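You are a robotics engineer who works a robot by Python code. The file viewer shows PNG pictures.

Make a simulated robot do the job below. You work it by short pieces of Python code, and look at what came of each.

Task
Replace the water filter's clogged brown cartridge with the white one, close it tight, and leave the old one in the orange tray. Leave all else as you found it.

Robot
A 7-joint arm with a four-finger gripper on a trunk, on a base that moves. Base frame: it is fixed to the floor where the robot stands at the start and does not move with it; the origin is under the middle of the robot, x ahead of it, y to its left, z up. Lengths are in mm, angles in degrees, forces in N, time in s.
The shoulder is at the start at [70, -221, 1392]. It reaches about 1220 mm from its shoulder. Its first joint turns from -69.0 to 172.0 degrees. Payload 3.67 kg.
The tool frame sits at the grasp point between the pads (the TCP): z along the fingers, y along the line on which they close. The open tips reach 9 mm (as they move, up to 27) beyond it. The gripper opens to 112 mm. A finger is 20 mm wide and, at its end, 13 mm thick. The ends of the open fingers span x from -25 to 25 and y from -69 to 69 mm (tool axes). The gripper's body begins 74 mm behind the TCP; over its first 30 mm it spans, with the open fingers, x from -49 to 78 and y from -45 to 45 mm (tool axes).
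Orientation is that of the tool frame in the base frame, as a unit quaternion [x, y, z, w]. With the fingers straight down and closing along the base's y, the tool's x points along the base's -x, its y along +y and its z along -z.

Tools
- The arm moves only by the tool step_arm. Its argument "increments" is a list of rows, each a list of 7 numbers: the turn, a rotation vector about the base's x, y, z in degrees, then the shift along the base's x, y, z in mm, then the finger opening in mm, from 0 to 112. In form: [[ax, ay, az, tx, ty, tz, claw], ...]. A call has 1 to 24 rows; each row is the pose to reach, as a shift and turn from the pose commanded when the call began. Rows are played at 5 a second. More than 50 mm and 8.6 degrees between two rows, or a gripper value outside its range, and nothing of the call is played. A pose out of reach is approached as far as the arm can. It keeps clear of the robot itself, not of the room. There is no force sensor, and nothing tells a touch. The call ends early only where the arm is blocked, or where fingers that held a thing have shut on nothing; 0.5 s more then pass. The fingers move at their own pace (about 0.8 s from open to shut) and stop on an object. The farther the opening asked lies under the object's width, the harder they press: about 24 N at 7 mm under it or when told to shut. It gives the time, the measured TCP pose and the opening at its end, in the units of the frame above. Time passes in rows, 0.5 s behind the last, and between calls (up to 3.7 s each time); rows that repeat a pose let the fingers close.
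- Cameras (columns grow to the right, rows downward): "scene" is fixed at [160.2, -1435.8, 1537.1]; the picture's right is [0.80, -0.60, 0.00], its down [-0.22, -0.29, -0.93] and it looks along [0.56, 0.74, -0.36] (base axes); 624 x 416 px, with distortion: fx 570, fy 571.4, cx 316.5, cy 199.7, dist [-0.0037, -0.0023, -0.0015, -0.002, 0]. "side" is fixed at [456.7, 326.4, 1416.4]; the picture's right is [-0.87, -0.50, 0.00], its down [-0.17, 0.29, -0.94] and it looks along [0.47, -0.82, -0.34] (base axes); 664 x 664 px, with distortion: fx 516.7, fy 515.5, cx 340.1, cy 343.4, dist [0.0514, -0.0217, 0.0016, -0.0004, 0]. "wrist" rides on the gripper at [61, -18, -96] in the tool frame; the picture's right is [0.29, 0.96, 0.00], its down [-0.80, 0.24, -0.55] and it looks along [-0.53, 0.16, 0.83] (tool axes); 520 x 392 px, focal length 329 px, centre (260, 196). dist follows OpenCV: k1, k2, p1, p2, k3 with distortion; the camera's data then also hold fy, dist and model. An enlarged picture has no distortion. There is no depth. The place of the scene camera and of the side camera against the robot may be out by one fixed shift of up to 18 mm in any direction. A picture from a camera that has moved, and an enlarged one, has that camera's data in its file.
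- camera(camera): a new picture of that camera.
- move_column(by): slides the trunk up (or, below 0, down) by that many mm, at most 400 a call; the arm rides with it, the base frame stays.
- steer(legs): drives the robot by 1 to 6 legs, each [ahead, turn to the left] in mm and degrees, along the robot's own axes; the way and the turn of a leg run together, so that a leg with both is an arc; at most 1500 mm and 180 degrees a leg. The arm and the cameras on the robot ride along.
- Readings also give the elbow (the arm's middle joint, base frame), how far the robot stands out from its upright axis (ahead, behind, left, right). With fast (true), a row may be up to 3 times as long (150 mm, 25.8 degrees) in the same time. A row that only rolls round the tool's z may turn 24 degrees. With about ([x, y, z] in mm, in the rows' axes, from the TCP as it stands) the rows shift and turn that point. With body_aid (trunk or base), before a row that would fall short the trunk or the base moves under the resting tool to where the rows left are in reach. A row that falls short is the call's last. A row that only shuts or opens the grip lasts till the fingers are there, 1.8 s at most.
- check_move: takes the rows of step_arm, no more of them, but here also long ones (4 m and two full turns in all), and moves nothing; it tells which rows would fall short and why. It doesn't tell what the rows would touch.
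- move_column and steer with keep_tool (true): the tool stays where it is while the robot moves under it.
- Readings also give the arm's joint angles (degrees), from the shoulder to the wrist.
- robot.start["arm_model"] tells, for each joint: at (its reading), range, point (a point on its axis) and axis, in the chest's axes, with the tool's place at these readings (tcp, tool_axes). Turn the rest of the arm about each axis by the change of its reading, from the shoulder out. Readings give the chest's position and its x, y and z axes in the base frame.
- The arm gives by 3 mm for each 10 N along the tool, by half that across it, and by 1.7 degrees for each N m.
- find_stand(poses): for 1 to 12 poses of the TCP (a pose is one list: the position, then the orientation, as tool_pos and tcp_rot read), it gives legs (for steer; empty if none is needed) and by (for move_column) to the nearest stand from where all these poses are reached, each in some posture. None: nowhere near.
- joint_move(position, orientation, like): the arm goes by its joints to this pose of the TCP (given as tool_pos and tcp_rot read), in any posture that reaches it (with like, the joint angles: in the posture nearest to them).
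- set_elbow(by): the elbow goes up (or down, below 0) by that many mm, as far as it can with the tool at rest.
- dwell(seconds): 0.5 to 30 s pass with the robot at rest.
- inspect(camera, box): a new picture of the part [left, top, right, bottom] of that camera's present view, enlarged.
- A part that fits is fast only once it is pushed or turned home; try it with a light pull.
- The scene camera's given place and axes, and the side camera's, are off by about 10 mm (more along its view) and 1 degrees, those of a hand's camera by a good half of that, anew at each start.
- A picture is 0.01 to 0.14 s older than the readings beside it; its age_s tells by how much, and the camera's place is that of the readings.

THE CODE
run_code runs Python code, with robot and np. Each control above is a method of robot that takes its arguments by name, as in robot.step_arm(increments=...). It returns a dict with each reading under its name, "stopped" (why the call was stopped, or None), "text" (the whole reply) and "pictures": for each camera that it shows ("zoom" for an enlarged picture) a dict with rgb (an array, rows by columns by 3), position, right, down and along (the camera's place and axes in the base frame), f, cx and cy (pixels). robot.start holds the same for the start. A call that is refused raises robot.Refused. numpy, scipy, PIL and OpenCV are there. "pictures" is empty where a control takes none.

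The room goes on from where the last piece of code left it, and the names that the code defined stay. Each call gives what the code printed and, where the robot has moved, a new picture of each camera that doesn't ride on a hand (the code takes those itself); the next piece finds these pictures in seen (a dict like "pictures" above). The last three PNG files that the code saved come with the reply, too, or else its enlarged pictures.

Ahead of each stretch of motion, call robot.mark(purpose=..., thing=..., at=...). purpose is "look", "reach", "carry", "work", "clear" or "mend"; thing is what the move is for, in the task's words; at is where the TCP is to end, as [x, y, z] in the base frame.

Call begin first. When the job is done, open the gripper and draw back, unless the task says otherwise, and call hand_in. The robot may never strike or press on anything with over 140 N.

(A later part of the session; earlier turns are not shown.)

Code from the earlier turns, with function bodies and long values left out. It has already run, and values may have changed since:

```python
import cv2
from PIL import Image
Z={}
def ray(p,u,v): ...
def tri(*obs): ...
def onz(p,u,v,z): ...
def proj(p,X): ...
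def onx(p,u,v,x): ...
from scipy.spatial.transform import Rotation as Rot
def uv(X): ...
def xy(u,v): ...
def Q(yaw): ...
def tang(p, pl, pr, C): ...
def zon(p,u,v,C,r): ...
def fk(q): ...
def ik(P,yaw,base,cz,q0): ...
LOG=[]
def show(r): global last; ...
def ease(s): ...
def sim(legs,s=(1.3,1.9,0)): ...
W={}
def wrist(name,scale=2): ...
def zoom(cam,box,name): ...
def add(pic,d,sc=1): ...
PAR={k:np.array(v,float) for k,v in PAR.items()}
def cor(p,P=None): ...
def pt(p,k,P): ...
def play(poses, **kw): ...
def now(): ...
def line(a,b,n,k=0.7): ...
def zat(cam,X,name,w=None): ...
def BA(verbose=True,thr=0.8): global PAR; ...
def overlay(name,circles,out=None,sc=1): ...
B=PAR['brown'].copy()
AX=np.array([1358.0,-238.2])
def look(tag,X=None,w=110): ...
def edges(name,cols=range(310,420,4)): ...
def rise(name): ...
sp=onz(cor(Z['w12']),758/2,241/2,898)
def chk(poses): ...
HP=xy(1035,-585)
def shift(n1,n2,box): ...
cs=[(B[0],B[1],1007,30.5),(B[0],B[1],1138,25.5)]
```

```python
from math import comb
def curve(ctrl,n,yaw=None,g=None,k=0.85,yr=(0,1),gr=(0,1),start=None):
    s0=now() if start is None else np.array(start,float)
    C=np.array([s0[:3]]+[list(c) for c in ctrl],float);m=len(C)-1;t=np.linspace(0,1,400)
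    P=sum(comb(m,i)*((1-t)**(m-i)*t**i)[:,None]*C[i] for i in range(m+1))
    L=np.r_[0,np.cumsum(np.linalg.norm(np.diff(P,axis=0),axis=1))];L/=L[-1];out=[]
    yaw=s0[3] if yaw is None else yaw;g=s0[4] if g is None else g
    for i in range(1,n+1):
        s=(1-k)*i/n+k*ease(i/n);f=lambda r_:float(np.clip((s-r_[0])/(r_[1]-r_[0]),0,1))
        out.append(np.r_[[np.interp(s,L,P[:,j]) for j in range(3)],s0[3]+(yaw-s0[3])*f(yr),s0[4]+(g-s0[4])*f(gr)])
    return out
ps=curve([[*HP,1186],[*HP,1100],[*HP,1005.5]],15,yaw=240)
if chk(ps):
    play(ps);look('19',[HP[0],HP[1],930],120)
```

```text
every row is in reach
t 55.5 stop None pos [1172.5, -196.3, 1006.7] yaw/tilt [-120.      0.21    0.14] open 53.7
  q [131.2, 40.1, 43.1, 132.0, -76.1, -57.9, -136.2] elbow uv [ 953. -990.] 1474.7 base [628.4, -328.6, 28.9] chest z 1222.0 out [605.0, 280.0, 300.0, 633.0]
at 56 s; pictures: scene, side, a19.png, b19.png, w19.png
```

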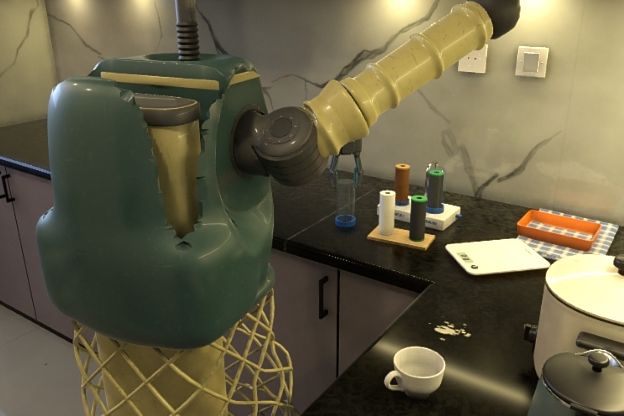

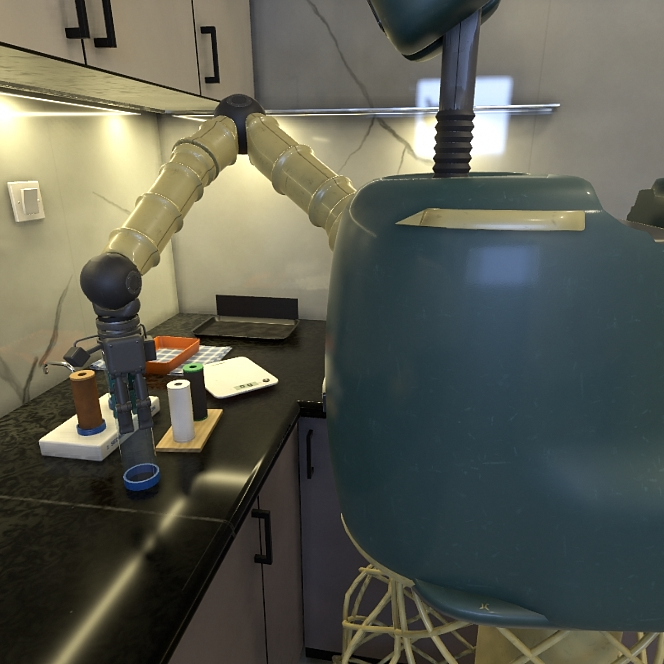

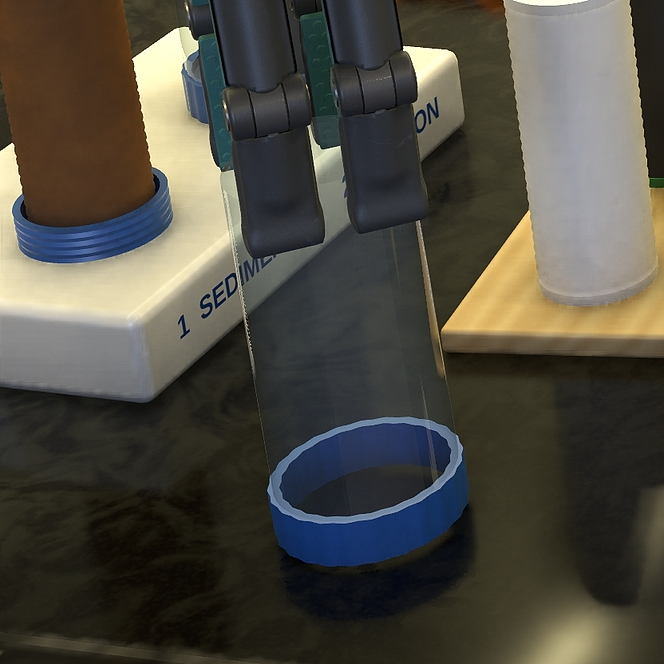

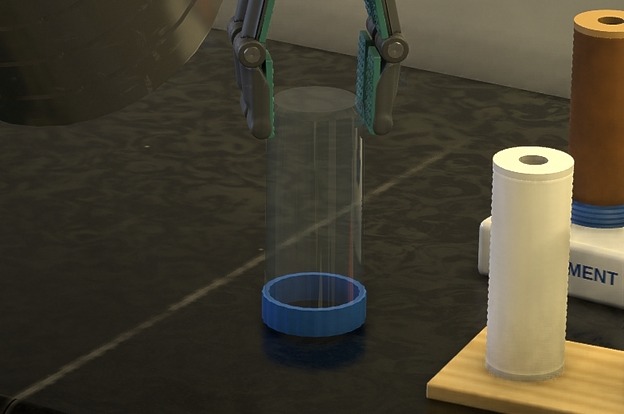

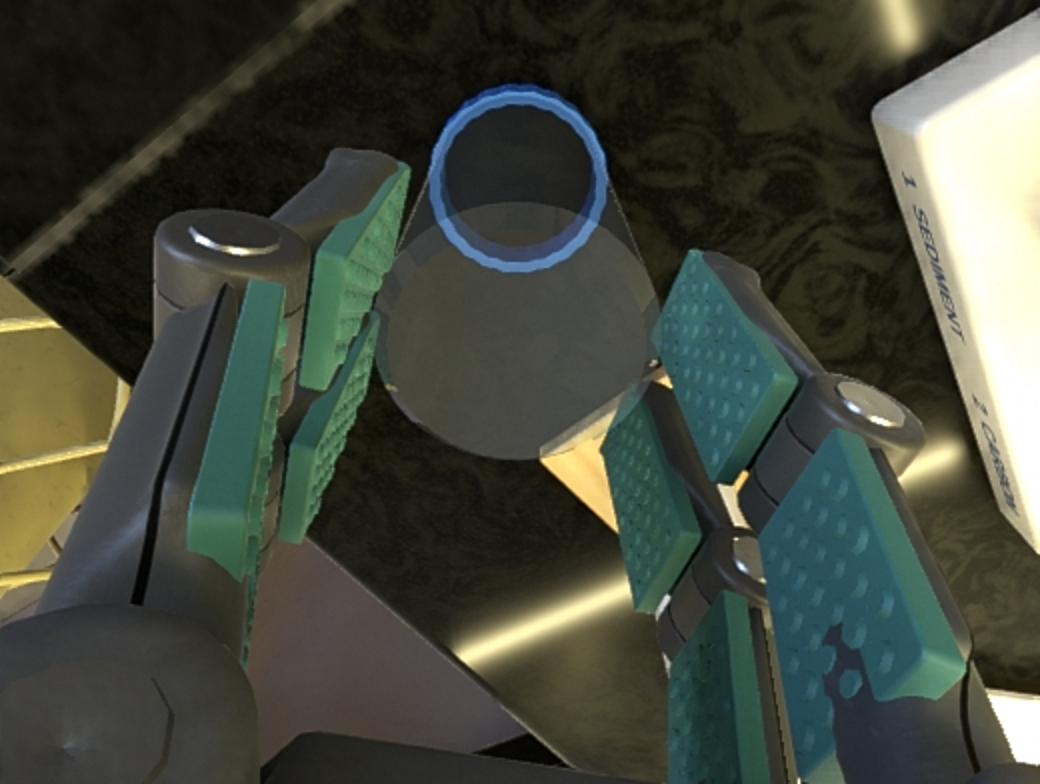

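```python
play([[*HP,1003.8,240,0]])
robot.mark(purpose='clear',thing="water filter's housing",at=[HP[0],HP[1],1004])
play([[*HP,1003.8,240,76]])
robot.mark(purpose='reach',thing="clogged brown cartridge",at=[AX[0],AX[1],1001])
ps=curve([[*HP,1090],[*AX,1110],[*AX,1090],[*AX,1001]],13,yaw=238,g=72)
if chk(ps):
    play(ps);look('20')
```

```text
t 56.2 stop None pos [1172.2, -196.9, 1005.7] yaw/tilt [-120.      0.1    -0.06] open 53.7
  q [130.6, 40.2, 43.5, 132.0, -76.7, -58.2, -135.9] elbow uv [ 958. -991.] 1471.3 base [628.4, -328.6, 28.9] chest z 1222.8 out [605.0, 280.0, 300.0, 634.0]
t 56.7 stop None pos [1172.4, -197.0, 1005.5] yaw/tilt [-120.      0.06    0.1 ] open 76.1
  q [130.7, 40.3, 43.4, 132.0, -76.8, -58.1, -135.9] elbow uv [ 958. -991.] 1471.3 base [628.4, -328.6, 28.9] chest z 1222.8 out [605.0, 280.0, 300.0, 634.0]
every row is in reach
t 59.7 stop None pos [1358.0, -236.6, 1000.4] yaw/tilt [-122.2     0.09   -0.31] open 73.5
  q [127.5, 47.3, 40.9, 112.9, -73.1, -64.0, -158.2] elbow uv [  944. -1043.] 1422.9 base [628.4, -328.6, 28.9] chest z 1220.5 out [751.0, 280.0, 300.0, 686.0]
at 60 s; pictures: scene, side, a20.png, b20.png, w20.png
```

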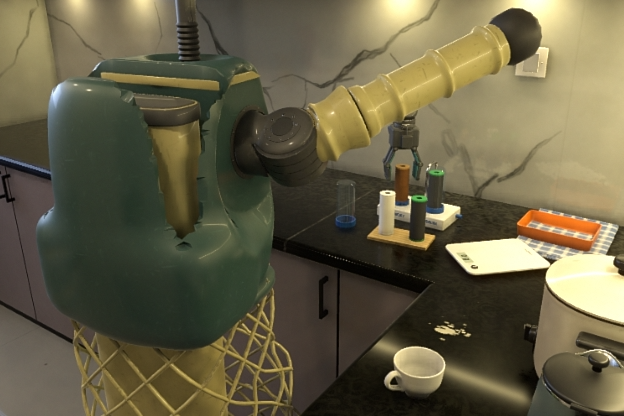

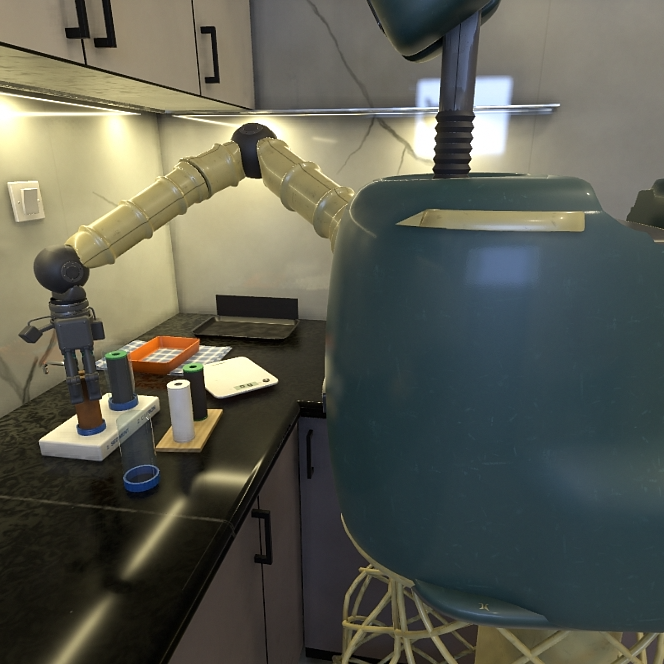

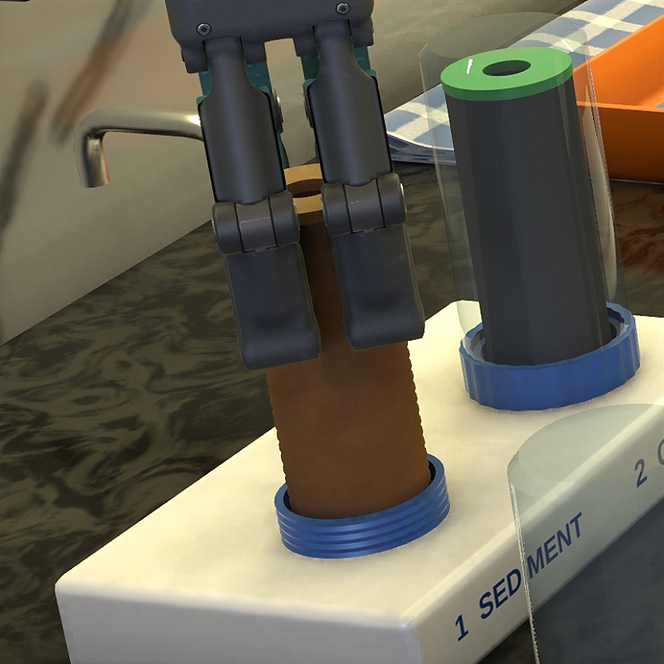

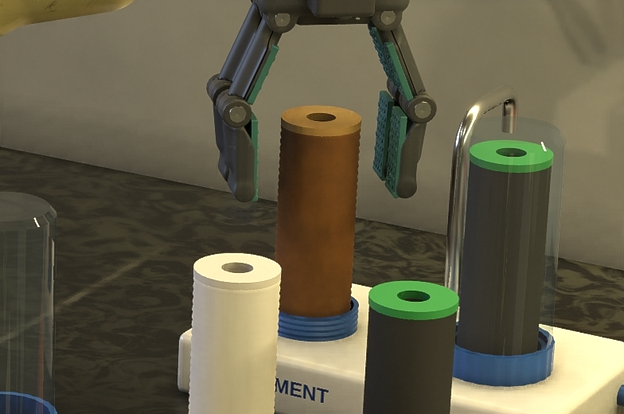

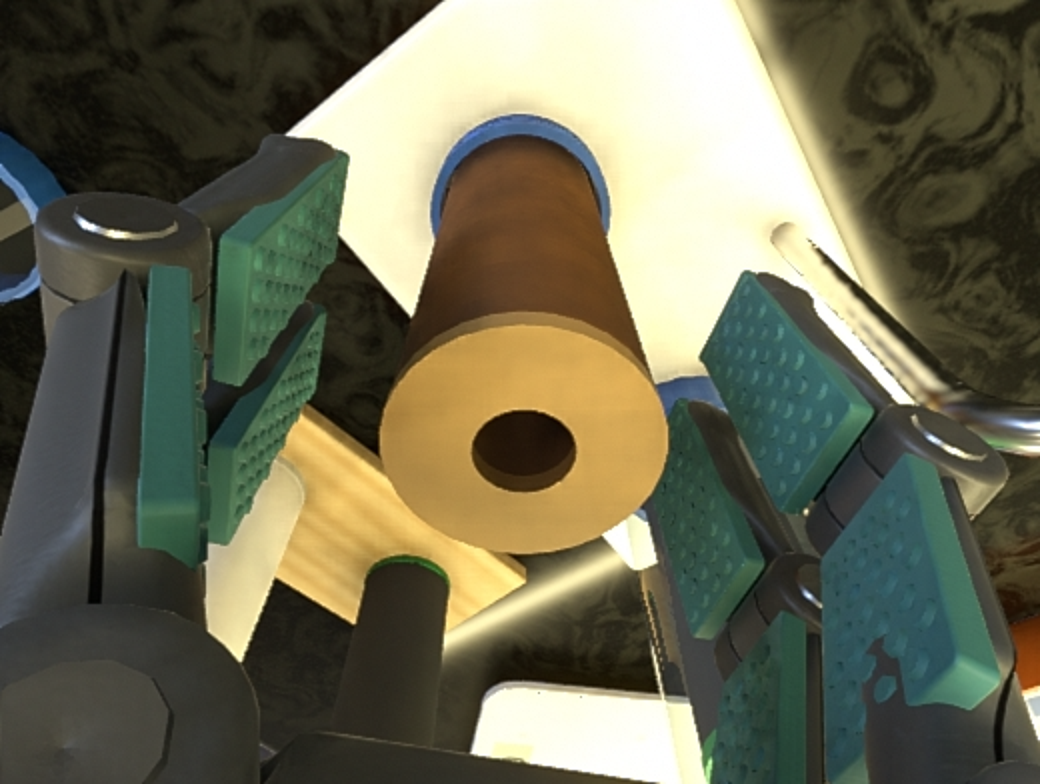

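```python
AX2=np.array([1358.7,-238.9])
play([[*AX2,1001,238,60],[*AX2,1001,238,0]]);wrist('w21');Z['w21']=W['w21'];Z['w21']['cam']='wrist'
tc=[tri((cor(Z['a2']),277,308),(cor(Z['b2']),280,155))[0],tri((cor(Z['a2']),374,233),(cor(Z['b2']),518,210))[0],tri((cor(Z['a2']),247,223),(cor(Z['b2']),550,157))[0]]
TC=(tc[0]+tc[2])/2;print(tc,TC)
robot.mark(purpose='carry',thing="clogged brown cartridge: to the orange tray",at=[TC[0],TC[1],968])
play(line(now(),[*AX2,1041,238,0],6))
look('22')
```

```text
t 61.0 stop None pos [1359.7, -236.3, 999.7] yaw/tilt [-122.26    0.36   -0.07] open 41.1
  q [127.5, 47.4, 40.9, 112.7, -72.8, -63.9, -158.6] elbow uv [  946. -1043.] 1426.8 base [628.4, -328.6, 28.9] chest z 1220.6 out [751.0, 280.0, 300.0, 687.0]
[array([1496.1, -561.3,  901.3]), array([1563.6, -742.3,  898.7]), array([1687.3, -700.9,  900. ])] [1591.7  -631.1   900.65]
t 62.5 stop None pos [1358.7, -237.6, 1040.9] yaw/tilt [-122.26    0.2    -0.11] open 41.1
  q [130.8, 47.6, 41.5, 112.6, -70.0, -66.8, -159.7] elbow uv [  933. -1048.] 1445.0 base [628.4, -328.6, 28.9] chest z 1220.6 out [750.0, 280.0, 300.0, 688.0]
at 63 s; pictures: scene, side, a22.png, b22.png, w22.png
```

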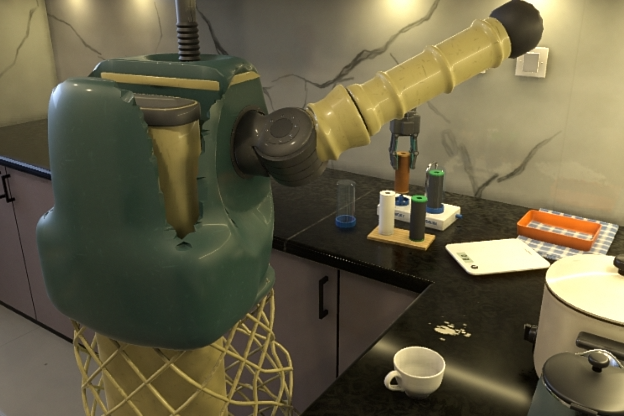

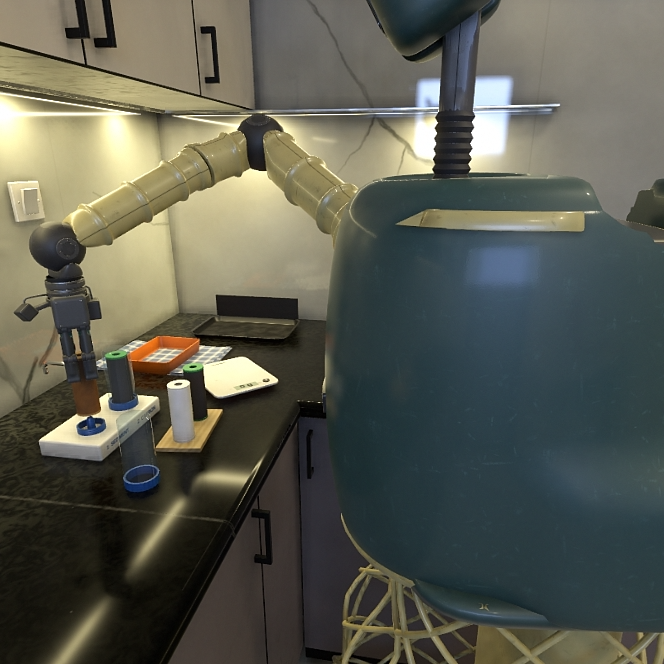

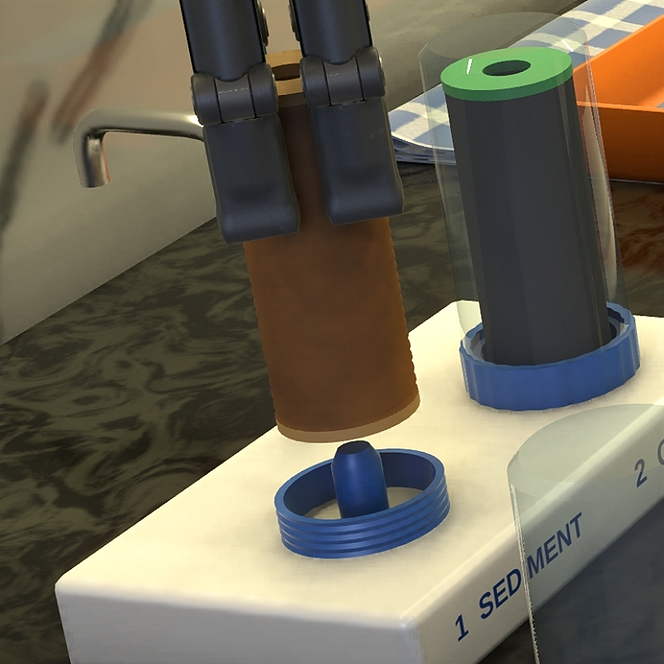

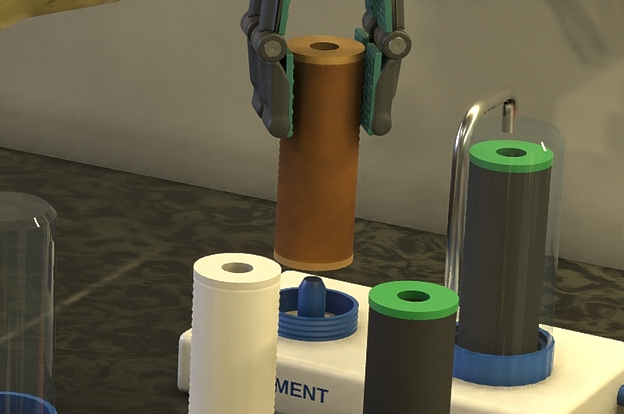

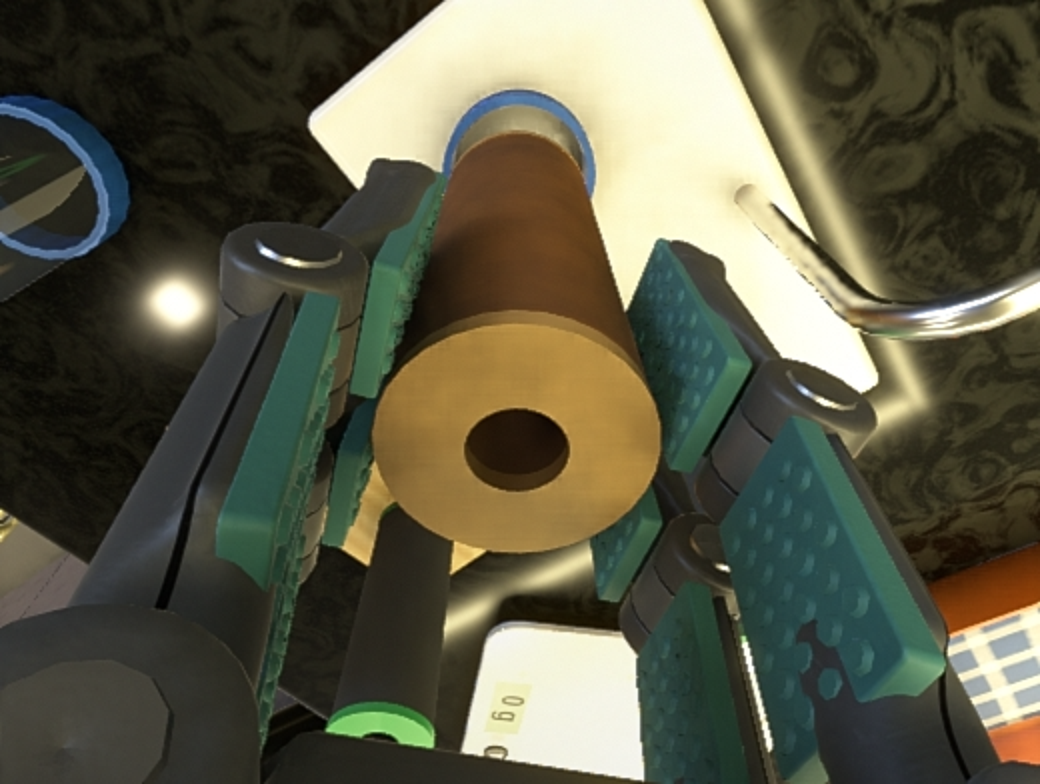

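```python
TP=np.array([1585,-622.])
ps=curve([[*AX2,1200],[*AX2,1230],[*TP,1200],[*TP,1120],[*TP,978]],19,yaw=190,k=0.8)
for q in ps: print(q.round(),round(np.linalg.norm(q[:2]-PAR['carbon'][:2])),round(np.linalg.norm(q[:2]-sp[:2])),round(q[2]-104))
chk(ps)
```

```text
[1359. -239. 1052.  237.    0.] 109 84 948
[1359. -239. 1072.  236.    0.] 109 84 968
[1360. -241. 1098.  234.    0.] 107 83 994
[1364. -247. 1129.  232.    0.] 100 77 1025
[1375. -266. 1159.  229.    0.] 78 62 1055
[1394. -298. 1178.  226.    0.] 44 52 1074
[1416. -336. 1188.  223.    0.] 22 69 1084
[1440. -376. 1190.  219.    0.] 56 106 1086
[1465. -418. 1187.  216.    0.] 103 150 1083
[1489. -460. 1179.  212.    0.] 151 197 1075
[1513. -501. 1167.  209.    0.] 198 243 1063
[1536. -539. 1150.  205.    0.] 242 286 1046
[1556. -572. 1128.  202.    0.] 280 324 1024
[1571. -598. 1099.  199.    0.] 310 354 995
[1580. -613. 1066.  196.    0.] 328 372 962
[1584. -620. 1035.  194.    0.] 336 379 931
[1585. -622. 1009.  192.    0.] 338 381 905
[1585. -622.  989.  191.    0.] 338 382 885
[1585. -622.  978.  190.    0.] 338 382 874
every row is in reach
at 63 s; pictures: scene, side
```

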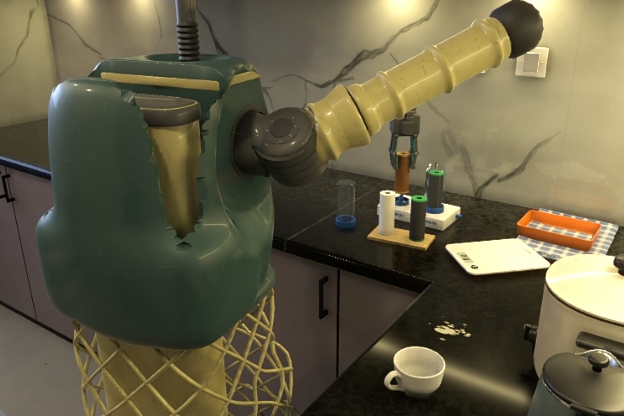

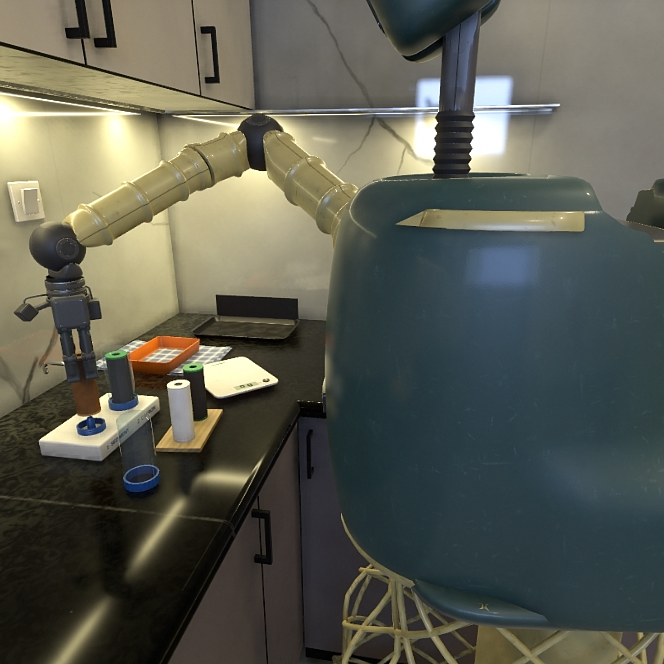

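```python
ps=curve([[*AX2,1185],[*AX2,1210],[*TP,1160],[*TP,1100],[*TP,976]],18,yaw=190,k=0.8)
play(ps);look('23',[TP[0],TP[1],930],110)
```

```text
t 67.1 stop None pos [1583.8, -619.7, 977.3] yaw/tilt [-170.13    0.23   -0.02] open 41.1
  q [133.8, 69.9, 29.0, 84.2, -74.3, -73.3, -156.7] elbow uv [  816. -1181.] 1331.3 base [628.4, -328.7, 28.9] chest z 1224.3 out [785.0, 280.0, 300.0, 810.0]
at 67 s; pictures: scene, side, a23.png, b23.png, w23.png
```

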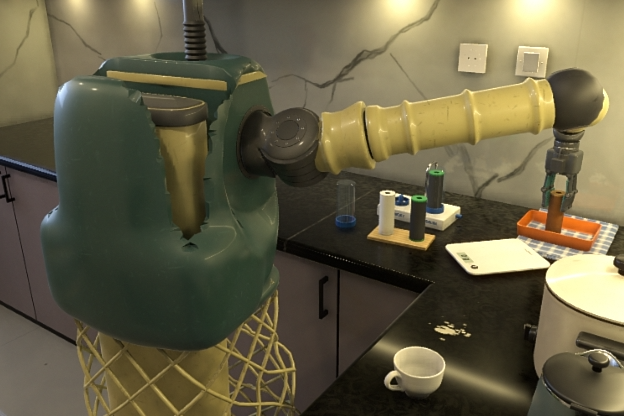

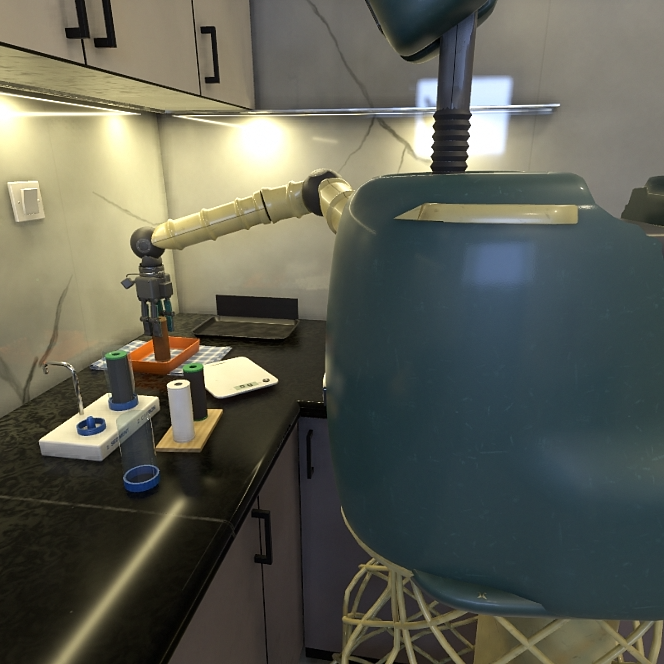

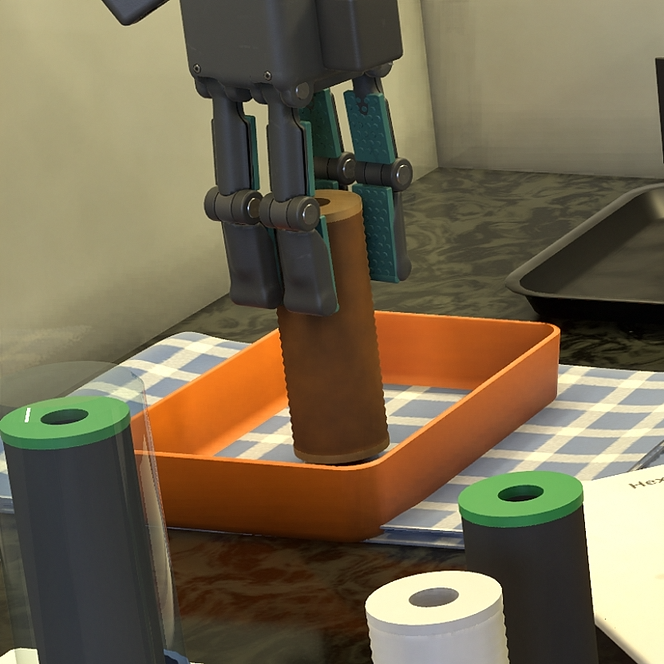

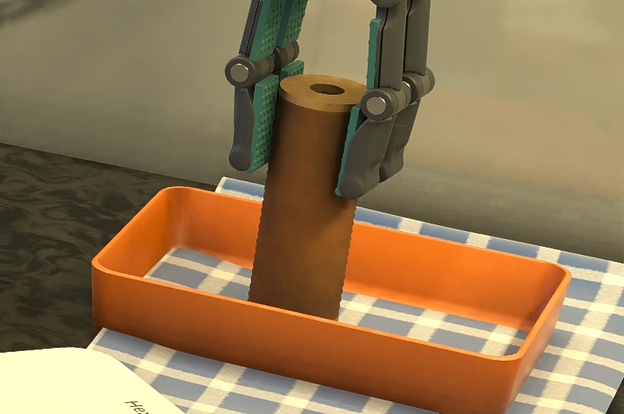

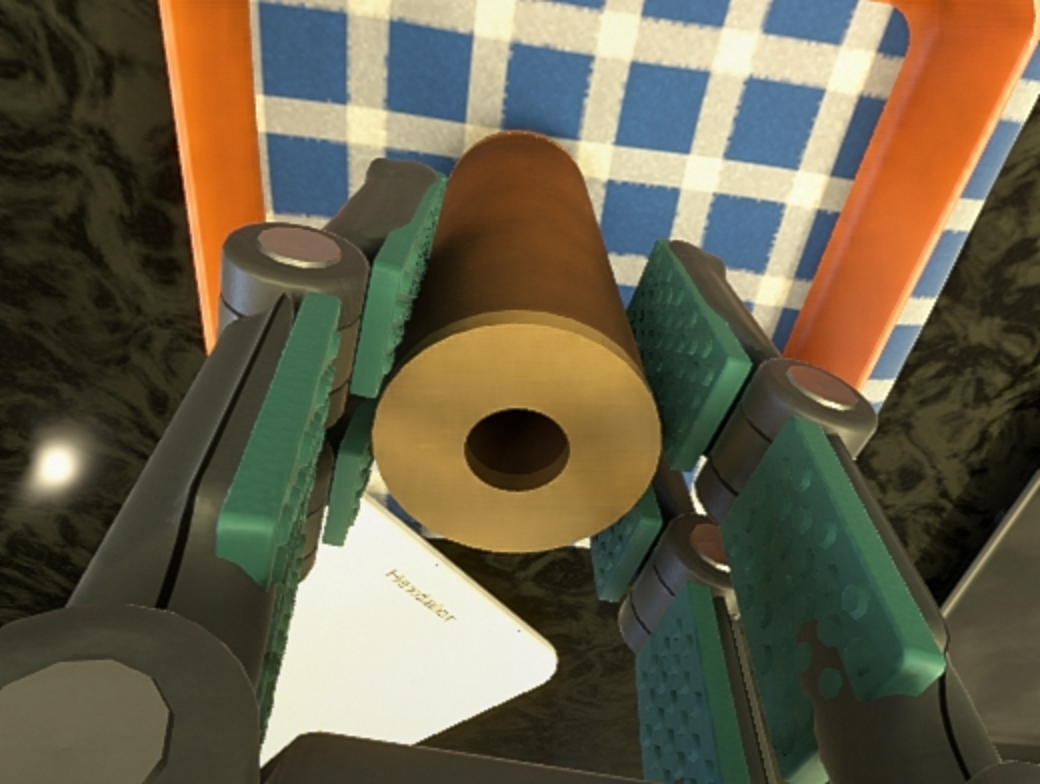

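```python
print(last['chest position'],last['chest axes'],LOG[-2]['chest position'],LOG[-2]['chest axes'])
print('top',tri((cor(Z['b23']),326,89),(cor(Z['a23']),314,201)))
play(line(now(),[*TP,968.5,190,0],2))
zoom('side',[61,395,121,455],'a25');zoom('scene',[372,180,432,220],'b25')
look('24',[TP[0],TP[1],930],110)
p=cor(Z['b24']);k=abs(proj(p,[*TP,990])[1]-proj(p,[*TP,991])[1]);print('moved',shift('b23','b24',[270,50,400,150])/k)
p=cor(Z['a24']);k=abs(proj(p,[*TP,990])[1]-proj(p,[*TP,991])[1]);print('moved',shift('a23','a24',[200,120,420,290])/k)
```

```text
[634.4, -337.9, 1224.3] [[0.8764, 0.4816, -0.0004], [-0.4815, 0.8764, 0.0115], [0.0058, -0.0099, 0.9999]] [628.8, -325.6, 1220.6] [[0.8764, 0.4815, -0.0001], [-0.4815, 0.8764, 0.0005], [0.0003, -0.0004, 1.0]]
top (array([1583.4, -619.7,  993.8]), [1.8, 1.8])
t 68.6 stop None pos [1584.4, -620.8, 968.4] yaw/tilt [-170.13    0.35    0.08] open 41.1
  q [132.3, 70.0, 29.0, 82.7, -73.3, -72.2, -158.4] elbow uv [  820. -1181.] 1330.4 base [628.4, -328.6, 28.9] chest z 1224.2 out [785.0, 280.0, 300.0, 805.0]
moved [0.61188295 9.31825132]
moved [2.60893067 8.26401611]
at 69 s; pictures: scene, side, a24.png, b24.png, w24.png
```

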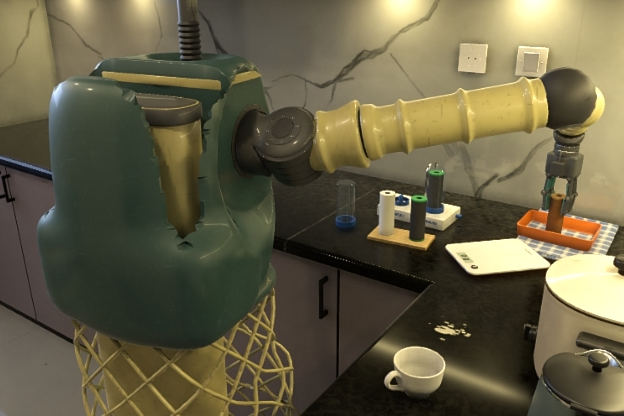

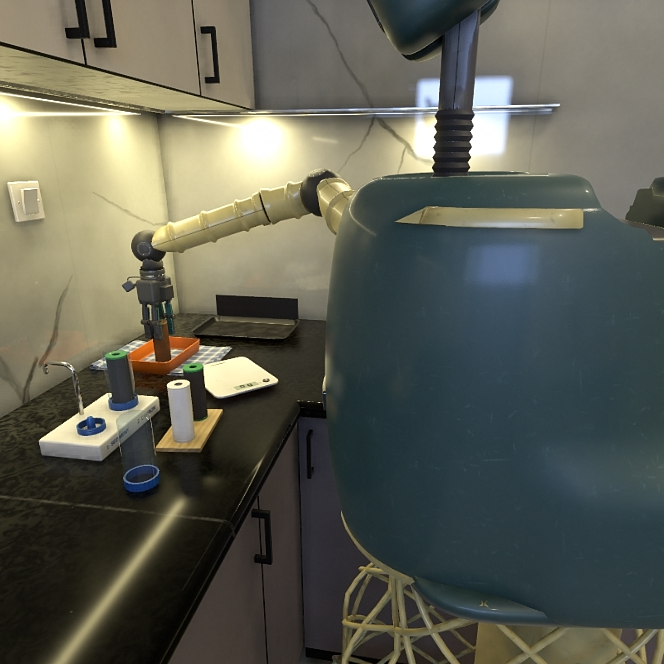

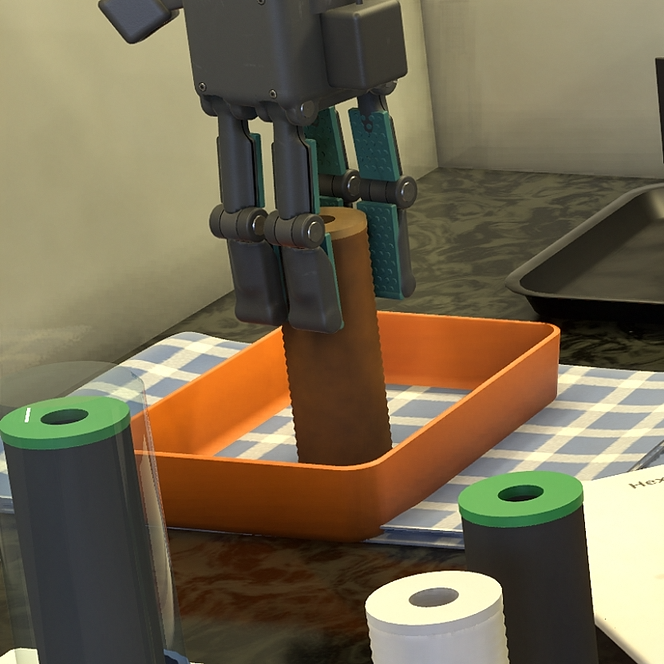

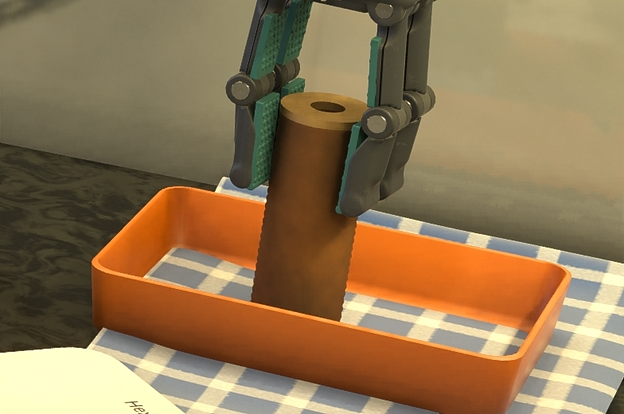

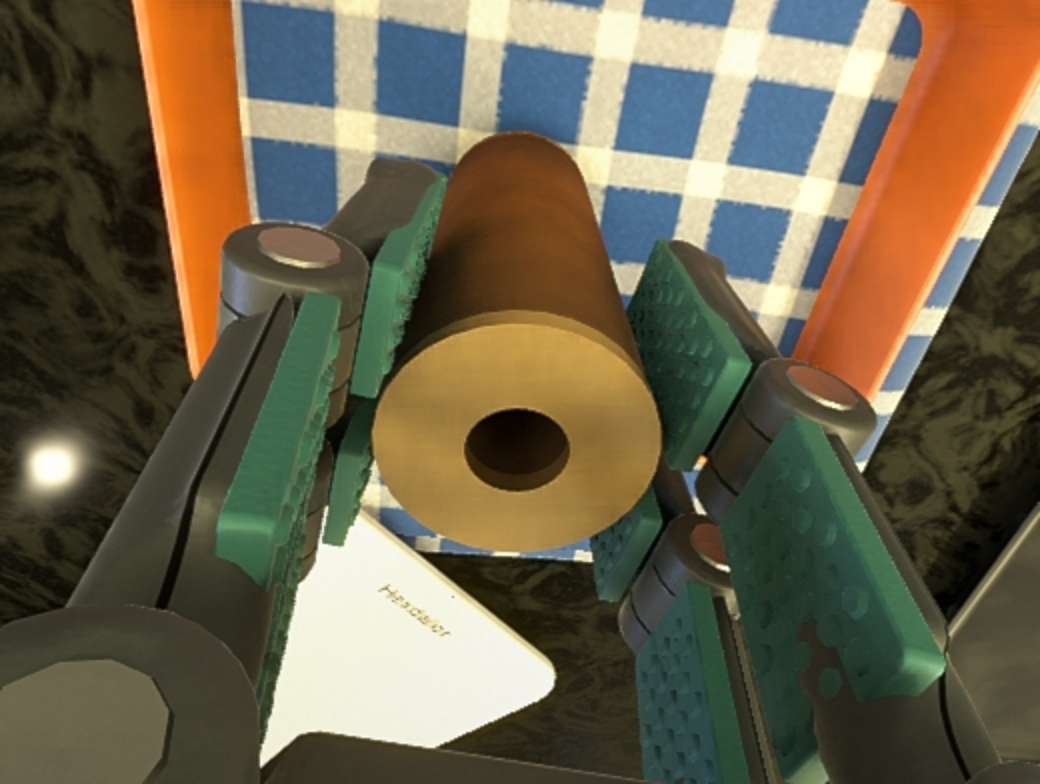

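```python
play([[*TP,965.5,190,0]])
look('26',[TP[0],TP[1],930],110)
p=cor(Z['b24']);k=abs(proj(p,[*TP,990])[1]-proj(p,[*TP,991])[1]);print('moved',shift('b24','b26',[285,80,365,140])/k)
p=cor(Z['a24']);k=abs(proj(p,[*TP,990])[1]-proj(p,[*TP,991])[1]);print('moved',shift('a24','a26',[200,120,420,290])/k)
Image.fromarray(Z['a25']['rgb']).save('a25.png');Image.fromarray(Z['b25']['rgb']).save('b25.png')
```

```text
t 69.3 stop None pos [1585.0, -620.1, 968.1] yaw/tilt [-170.13    0.12    0.1 ] open 41.1
  q [132.1, 69.8, 29.0, 82.6, -73.3, -72.0, -158.4] elbow uv [  819. -1180.] 1333.8 base [628.4, -328.6, 28.9] chest z 1222.8 out [786.0, 280.0, 300.0, 803.0]
moved [-0.57039936 -0.44594859]
moved [-1.13870455  0.30749827]
at 69 s; pictures: scene, side, w26.png, a25.png, b25.png
```

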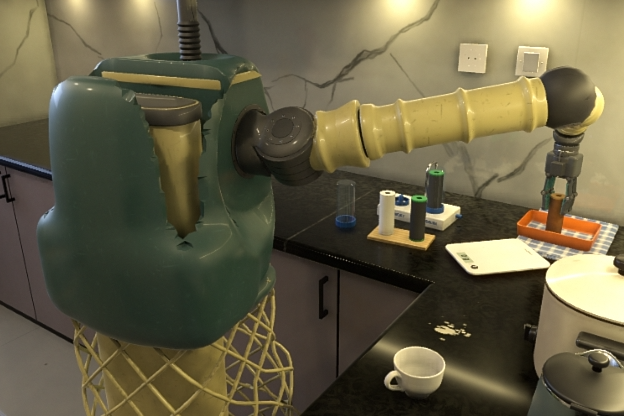

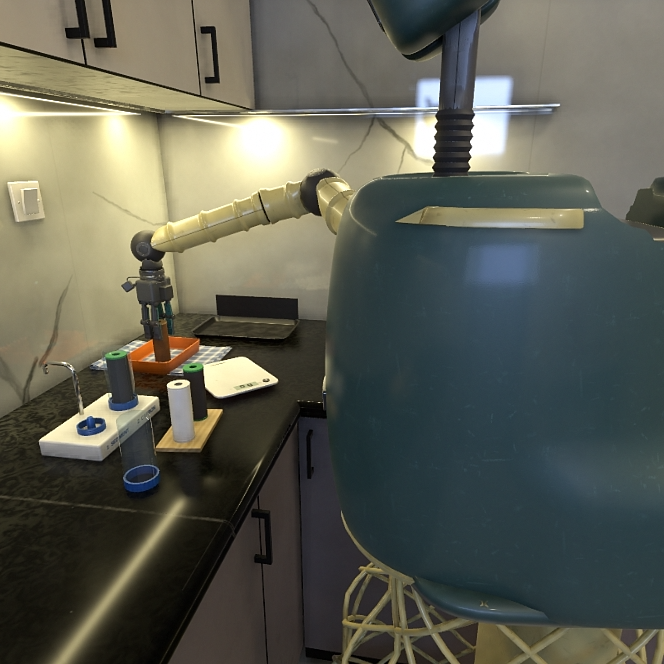

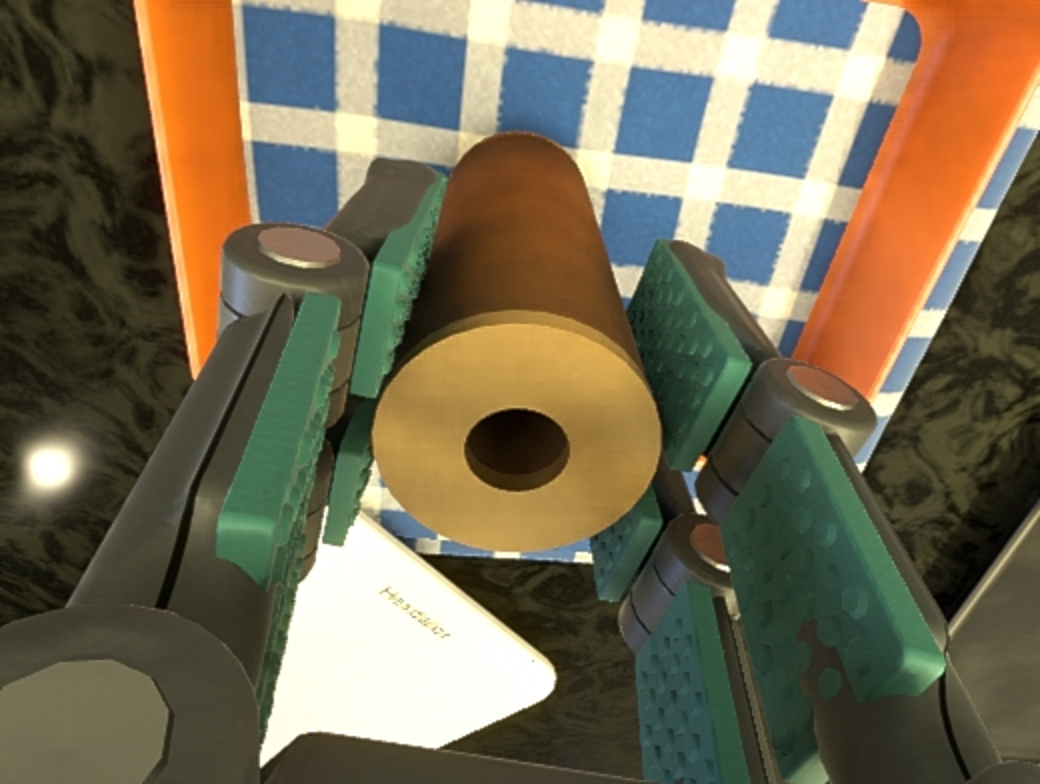

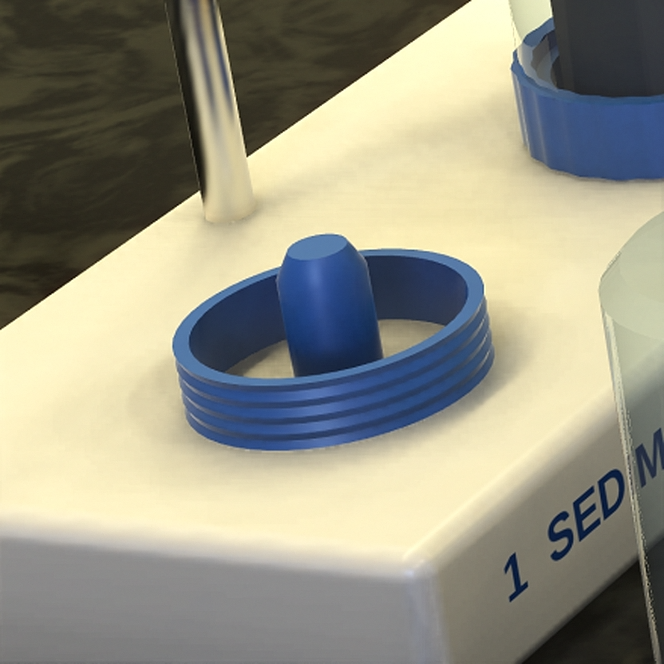

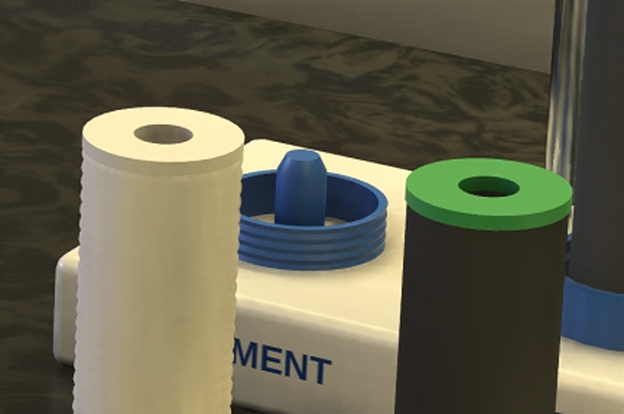

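```python
robot.mark(purpose='clear',thing="old brown cartridge in the orange tray",at=[TP[0],TP[1],966])
play([[*TP,965.5,190,66]])
WP=np.array([1209.3,-336.0])
robot.mark(purpose='reach',thing="white cartridge",at=[WP[0],WP[1],976])
ps=curve([[*TP,1090],[*TP,1100],[*WP,1120],[*WP,1090],[*WP,1028]],16,yaw=238,k=0.85)
for q in ps: print(q.round())
if chk(ps):
    play(ps);look('27',[WP[0],WP[1],1010])
```

```text
t 70.8 stop None pos [1584.4, -619.5, 965.6] yaw/tilt [-170.02    0.12    0.1 ] open 66.0
  q [132.9, 69.8, 28.7, 83.9, -74.0, -72.2, -157.1] elbow uv [  817. -1181.] 1334.5 base [628.4, -328.7, 28.9] chest z 1223.5 out [785.0, 280.0, 300.0, 808.0]
[1585. -622.  977.  191.   66.]
[1584. -622.  998.  193.   66.]
[1579. -618. 1027.  195.   66.]
[1561. -604. 1055.  198.   66.]
[1530. -580. 1073.  202.   66.]
[1494. -552. 1085.  206.   66.]
[1454. -522. 1092.  210.   66.]
[1413. -491. 1096.  214.   66.]
[1372. -460. 1097.  218.   66.]
[1332. -430. 1097.  222.   66.]
[1295. -401. 1094.  226.   66.]
[1261. -375. 1088.  230.   66.]
[1233. -354. 1077.  233.   66.]
[1214. -340. 1059.  235.   66.]
[1209. -336. 1039.  237.   66.]
[1209. -336. 1028.  238.   66.]
every row is in reach
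Traceback (most recent call last):
  File "code34", line 9, in <module>
    play(ps);look('27',[WP[0],WP[1],1010])
    ~~~~^^^^
  File "code12", line 6, in play
    r=robot.step_arm(increments=rows,**kw)
Refused: row 7 steps farther than a row can; nothing moved
at 71 s; pictures: scene, side
```

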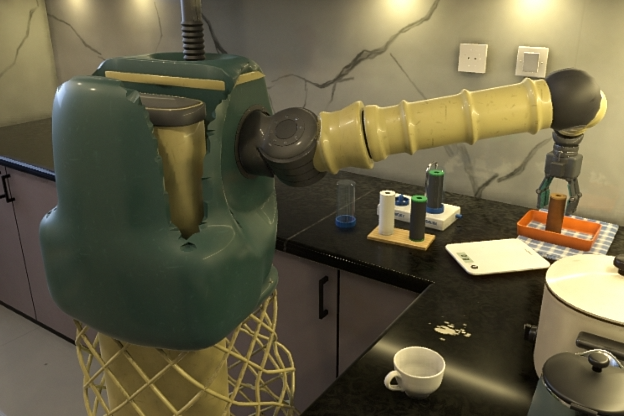

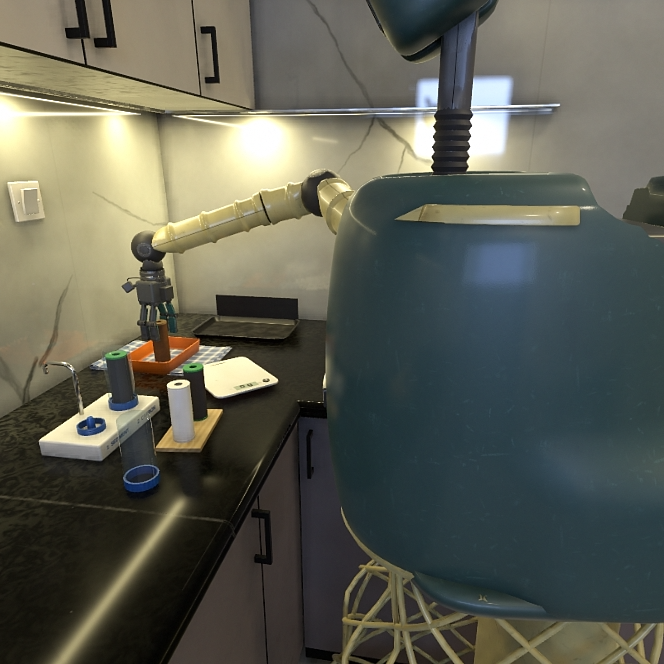

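```python
ps=curve([[*TP,1090],[*TP,1100],[*WP,1120],[*WP,1090],[*WP,1028]],18,yaw=238,k=0.85)
play(ps);look('27',[WP[0],WP[1],1010]);print(last['chest position'],last['chest axes'])
```

```text
t 75.5 stop None pos [1208.5, -334.8, 1027.2] yaw/tilt [-122.2    0.    -0. ] open 66.0
  q [140.9, 61.7, 35.5, 136.5, -79.6, -69.7, -147.0] elbow uv [  838. -1142.] 1405.9 base [628.4, -328.6, 28.9] chest z 1222.3 out [572.0, 280.0, 300.0, 764.0]
[629.3, -326.8, 1222.3] [[0.8764, 0.4816, -0.0001], [-0.4815, 0.8764, 0.0007], [0.0005, -0.0006, 1.0]]
at 76 s; pictures: scene, side, a27.png, b27.png, w27.png
```

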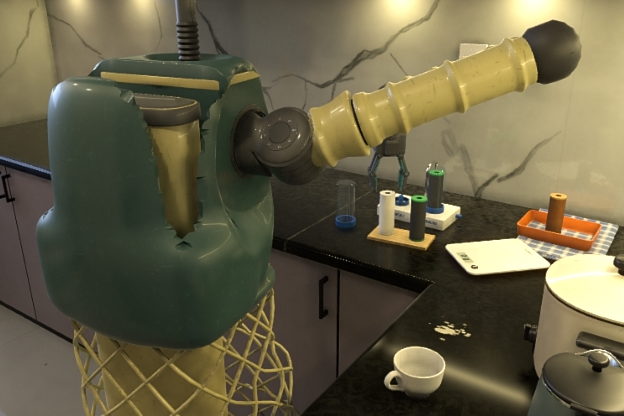

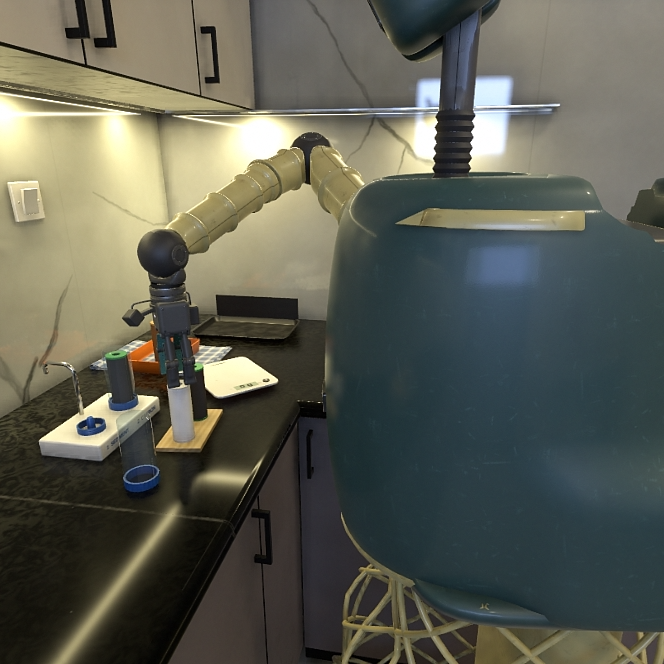

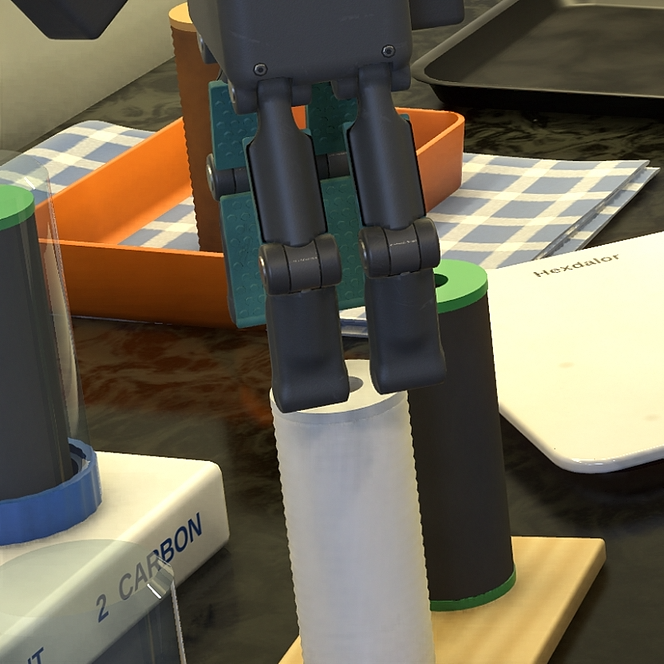

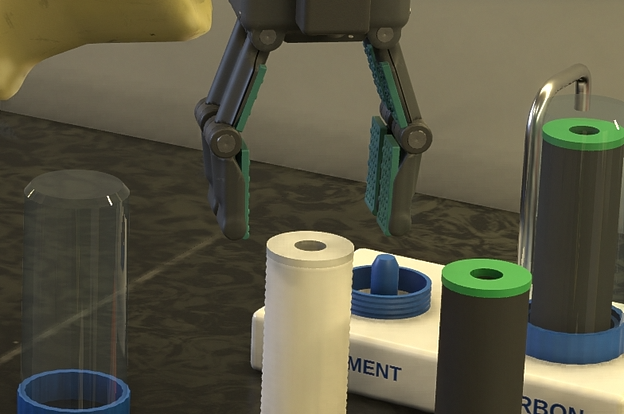

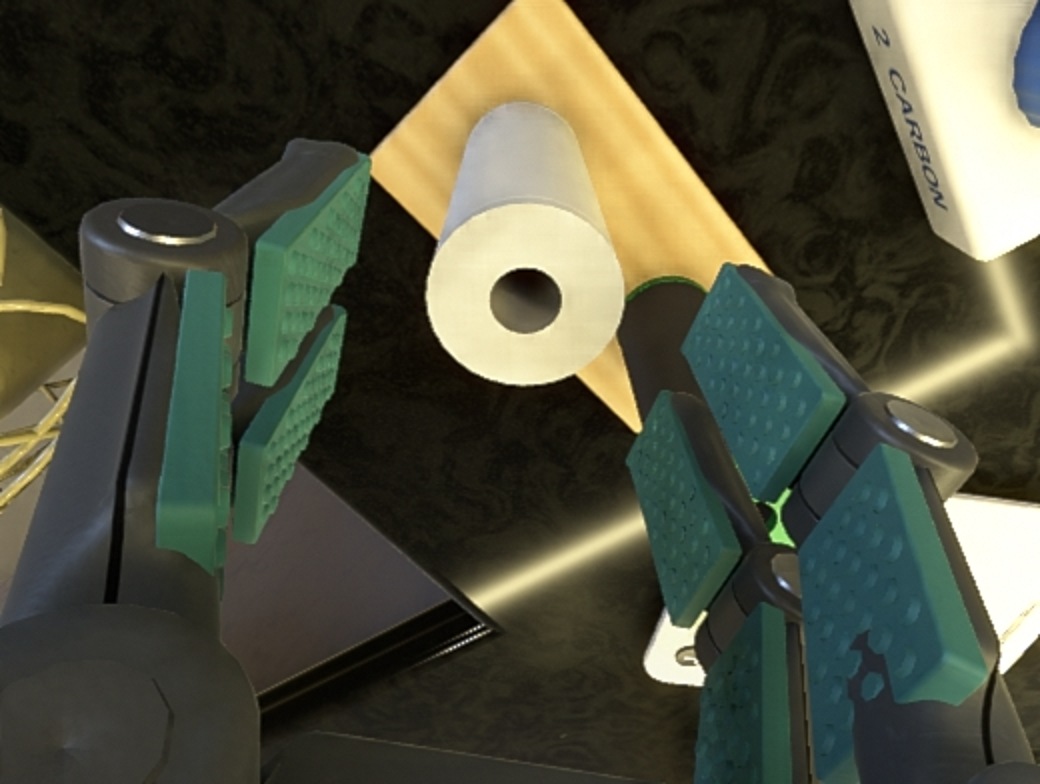

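```python
def intool(name,u,v,zt):
    p=cor(Z[name]);o,d=ray(p,(u+.5)/2-.5,(v+.5)/2-.5);R=Rot.from_quat(p['tool'][1]).inv()
    o=R.apply(o-p['tool'][0]);d=R.apply(d);return o+d*(zt-o[2])/d[2]
ref=intool('w22',517.3,448,-16.5);t=intool('w27',525.5,300.5,35.8);print(ref,t)
dl=Rot.from_quat(last['tcp_rot']).apply(t-ref)[:2];print(dl)
WP2=WP+np.clip(dl,-2.5,2.5)
play(line(now(),[*WP2,976,238,62],5)+[[*WP2,976,238,0]]);look('28',[WP[0],WP[1],950])
```

```text
[ -0.11172183  -0.28807111 -16.5       ] [ 2.28854655  1.29367187 35.8       ]
[2.61756019 1.18809839]
t 77.9 stop None pos [1210.4, -333.9, 976.2] yaw/tilt [-122.2     0.26   -0.01] open 41.2
  q [135.4, 60.7, 33.9, 136.1, -85.3, -65.4, -145.1] elbow uv [  862. -1132.] 1394.6 base [628.4, -328.6, 28.9] chest z 1222.6 out [575.0, 280.0, 300.0, 759.0]
at 78 s; pictures: scene, side, a28.png, b28.png, w28.png
```

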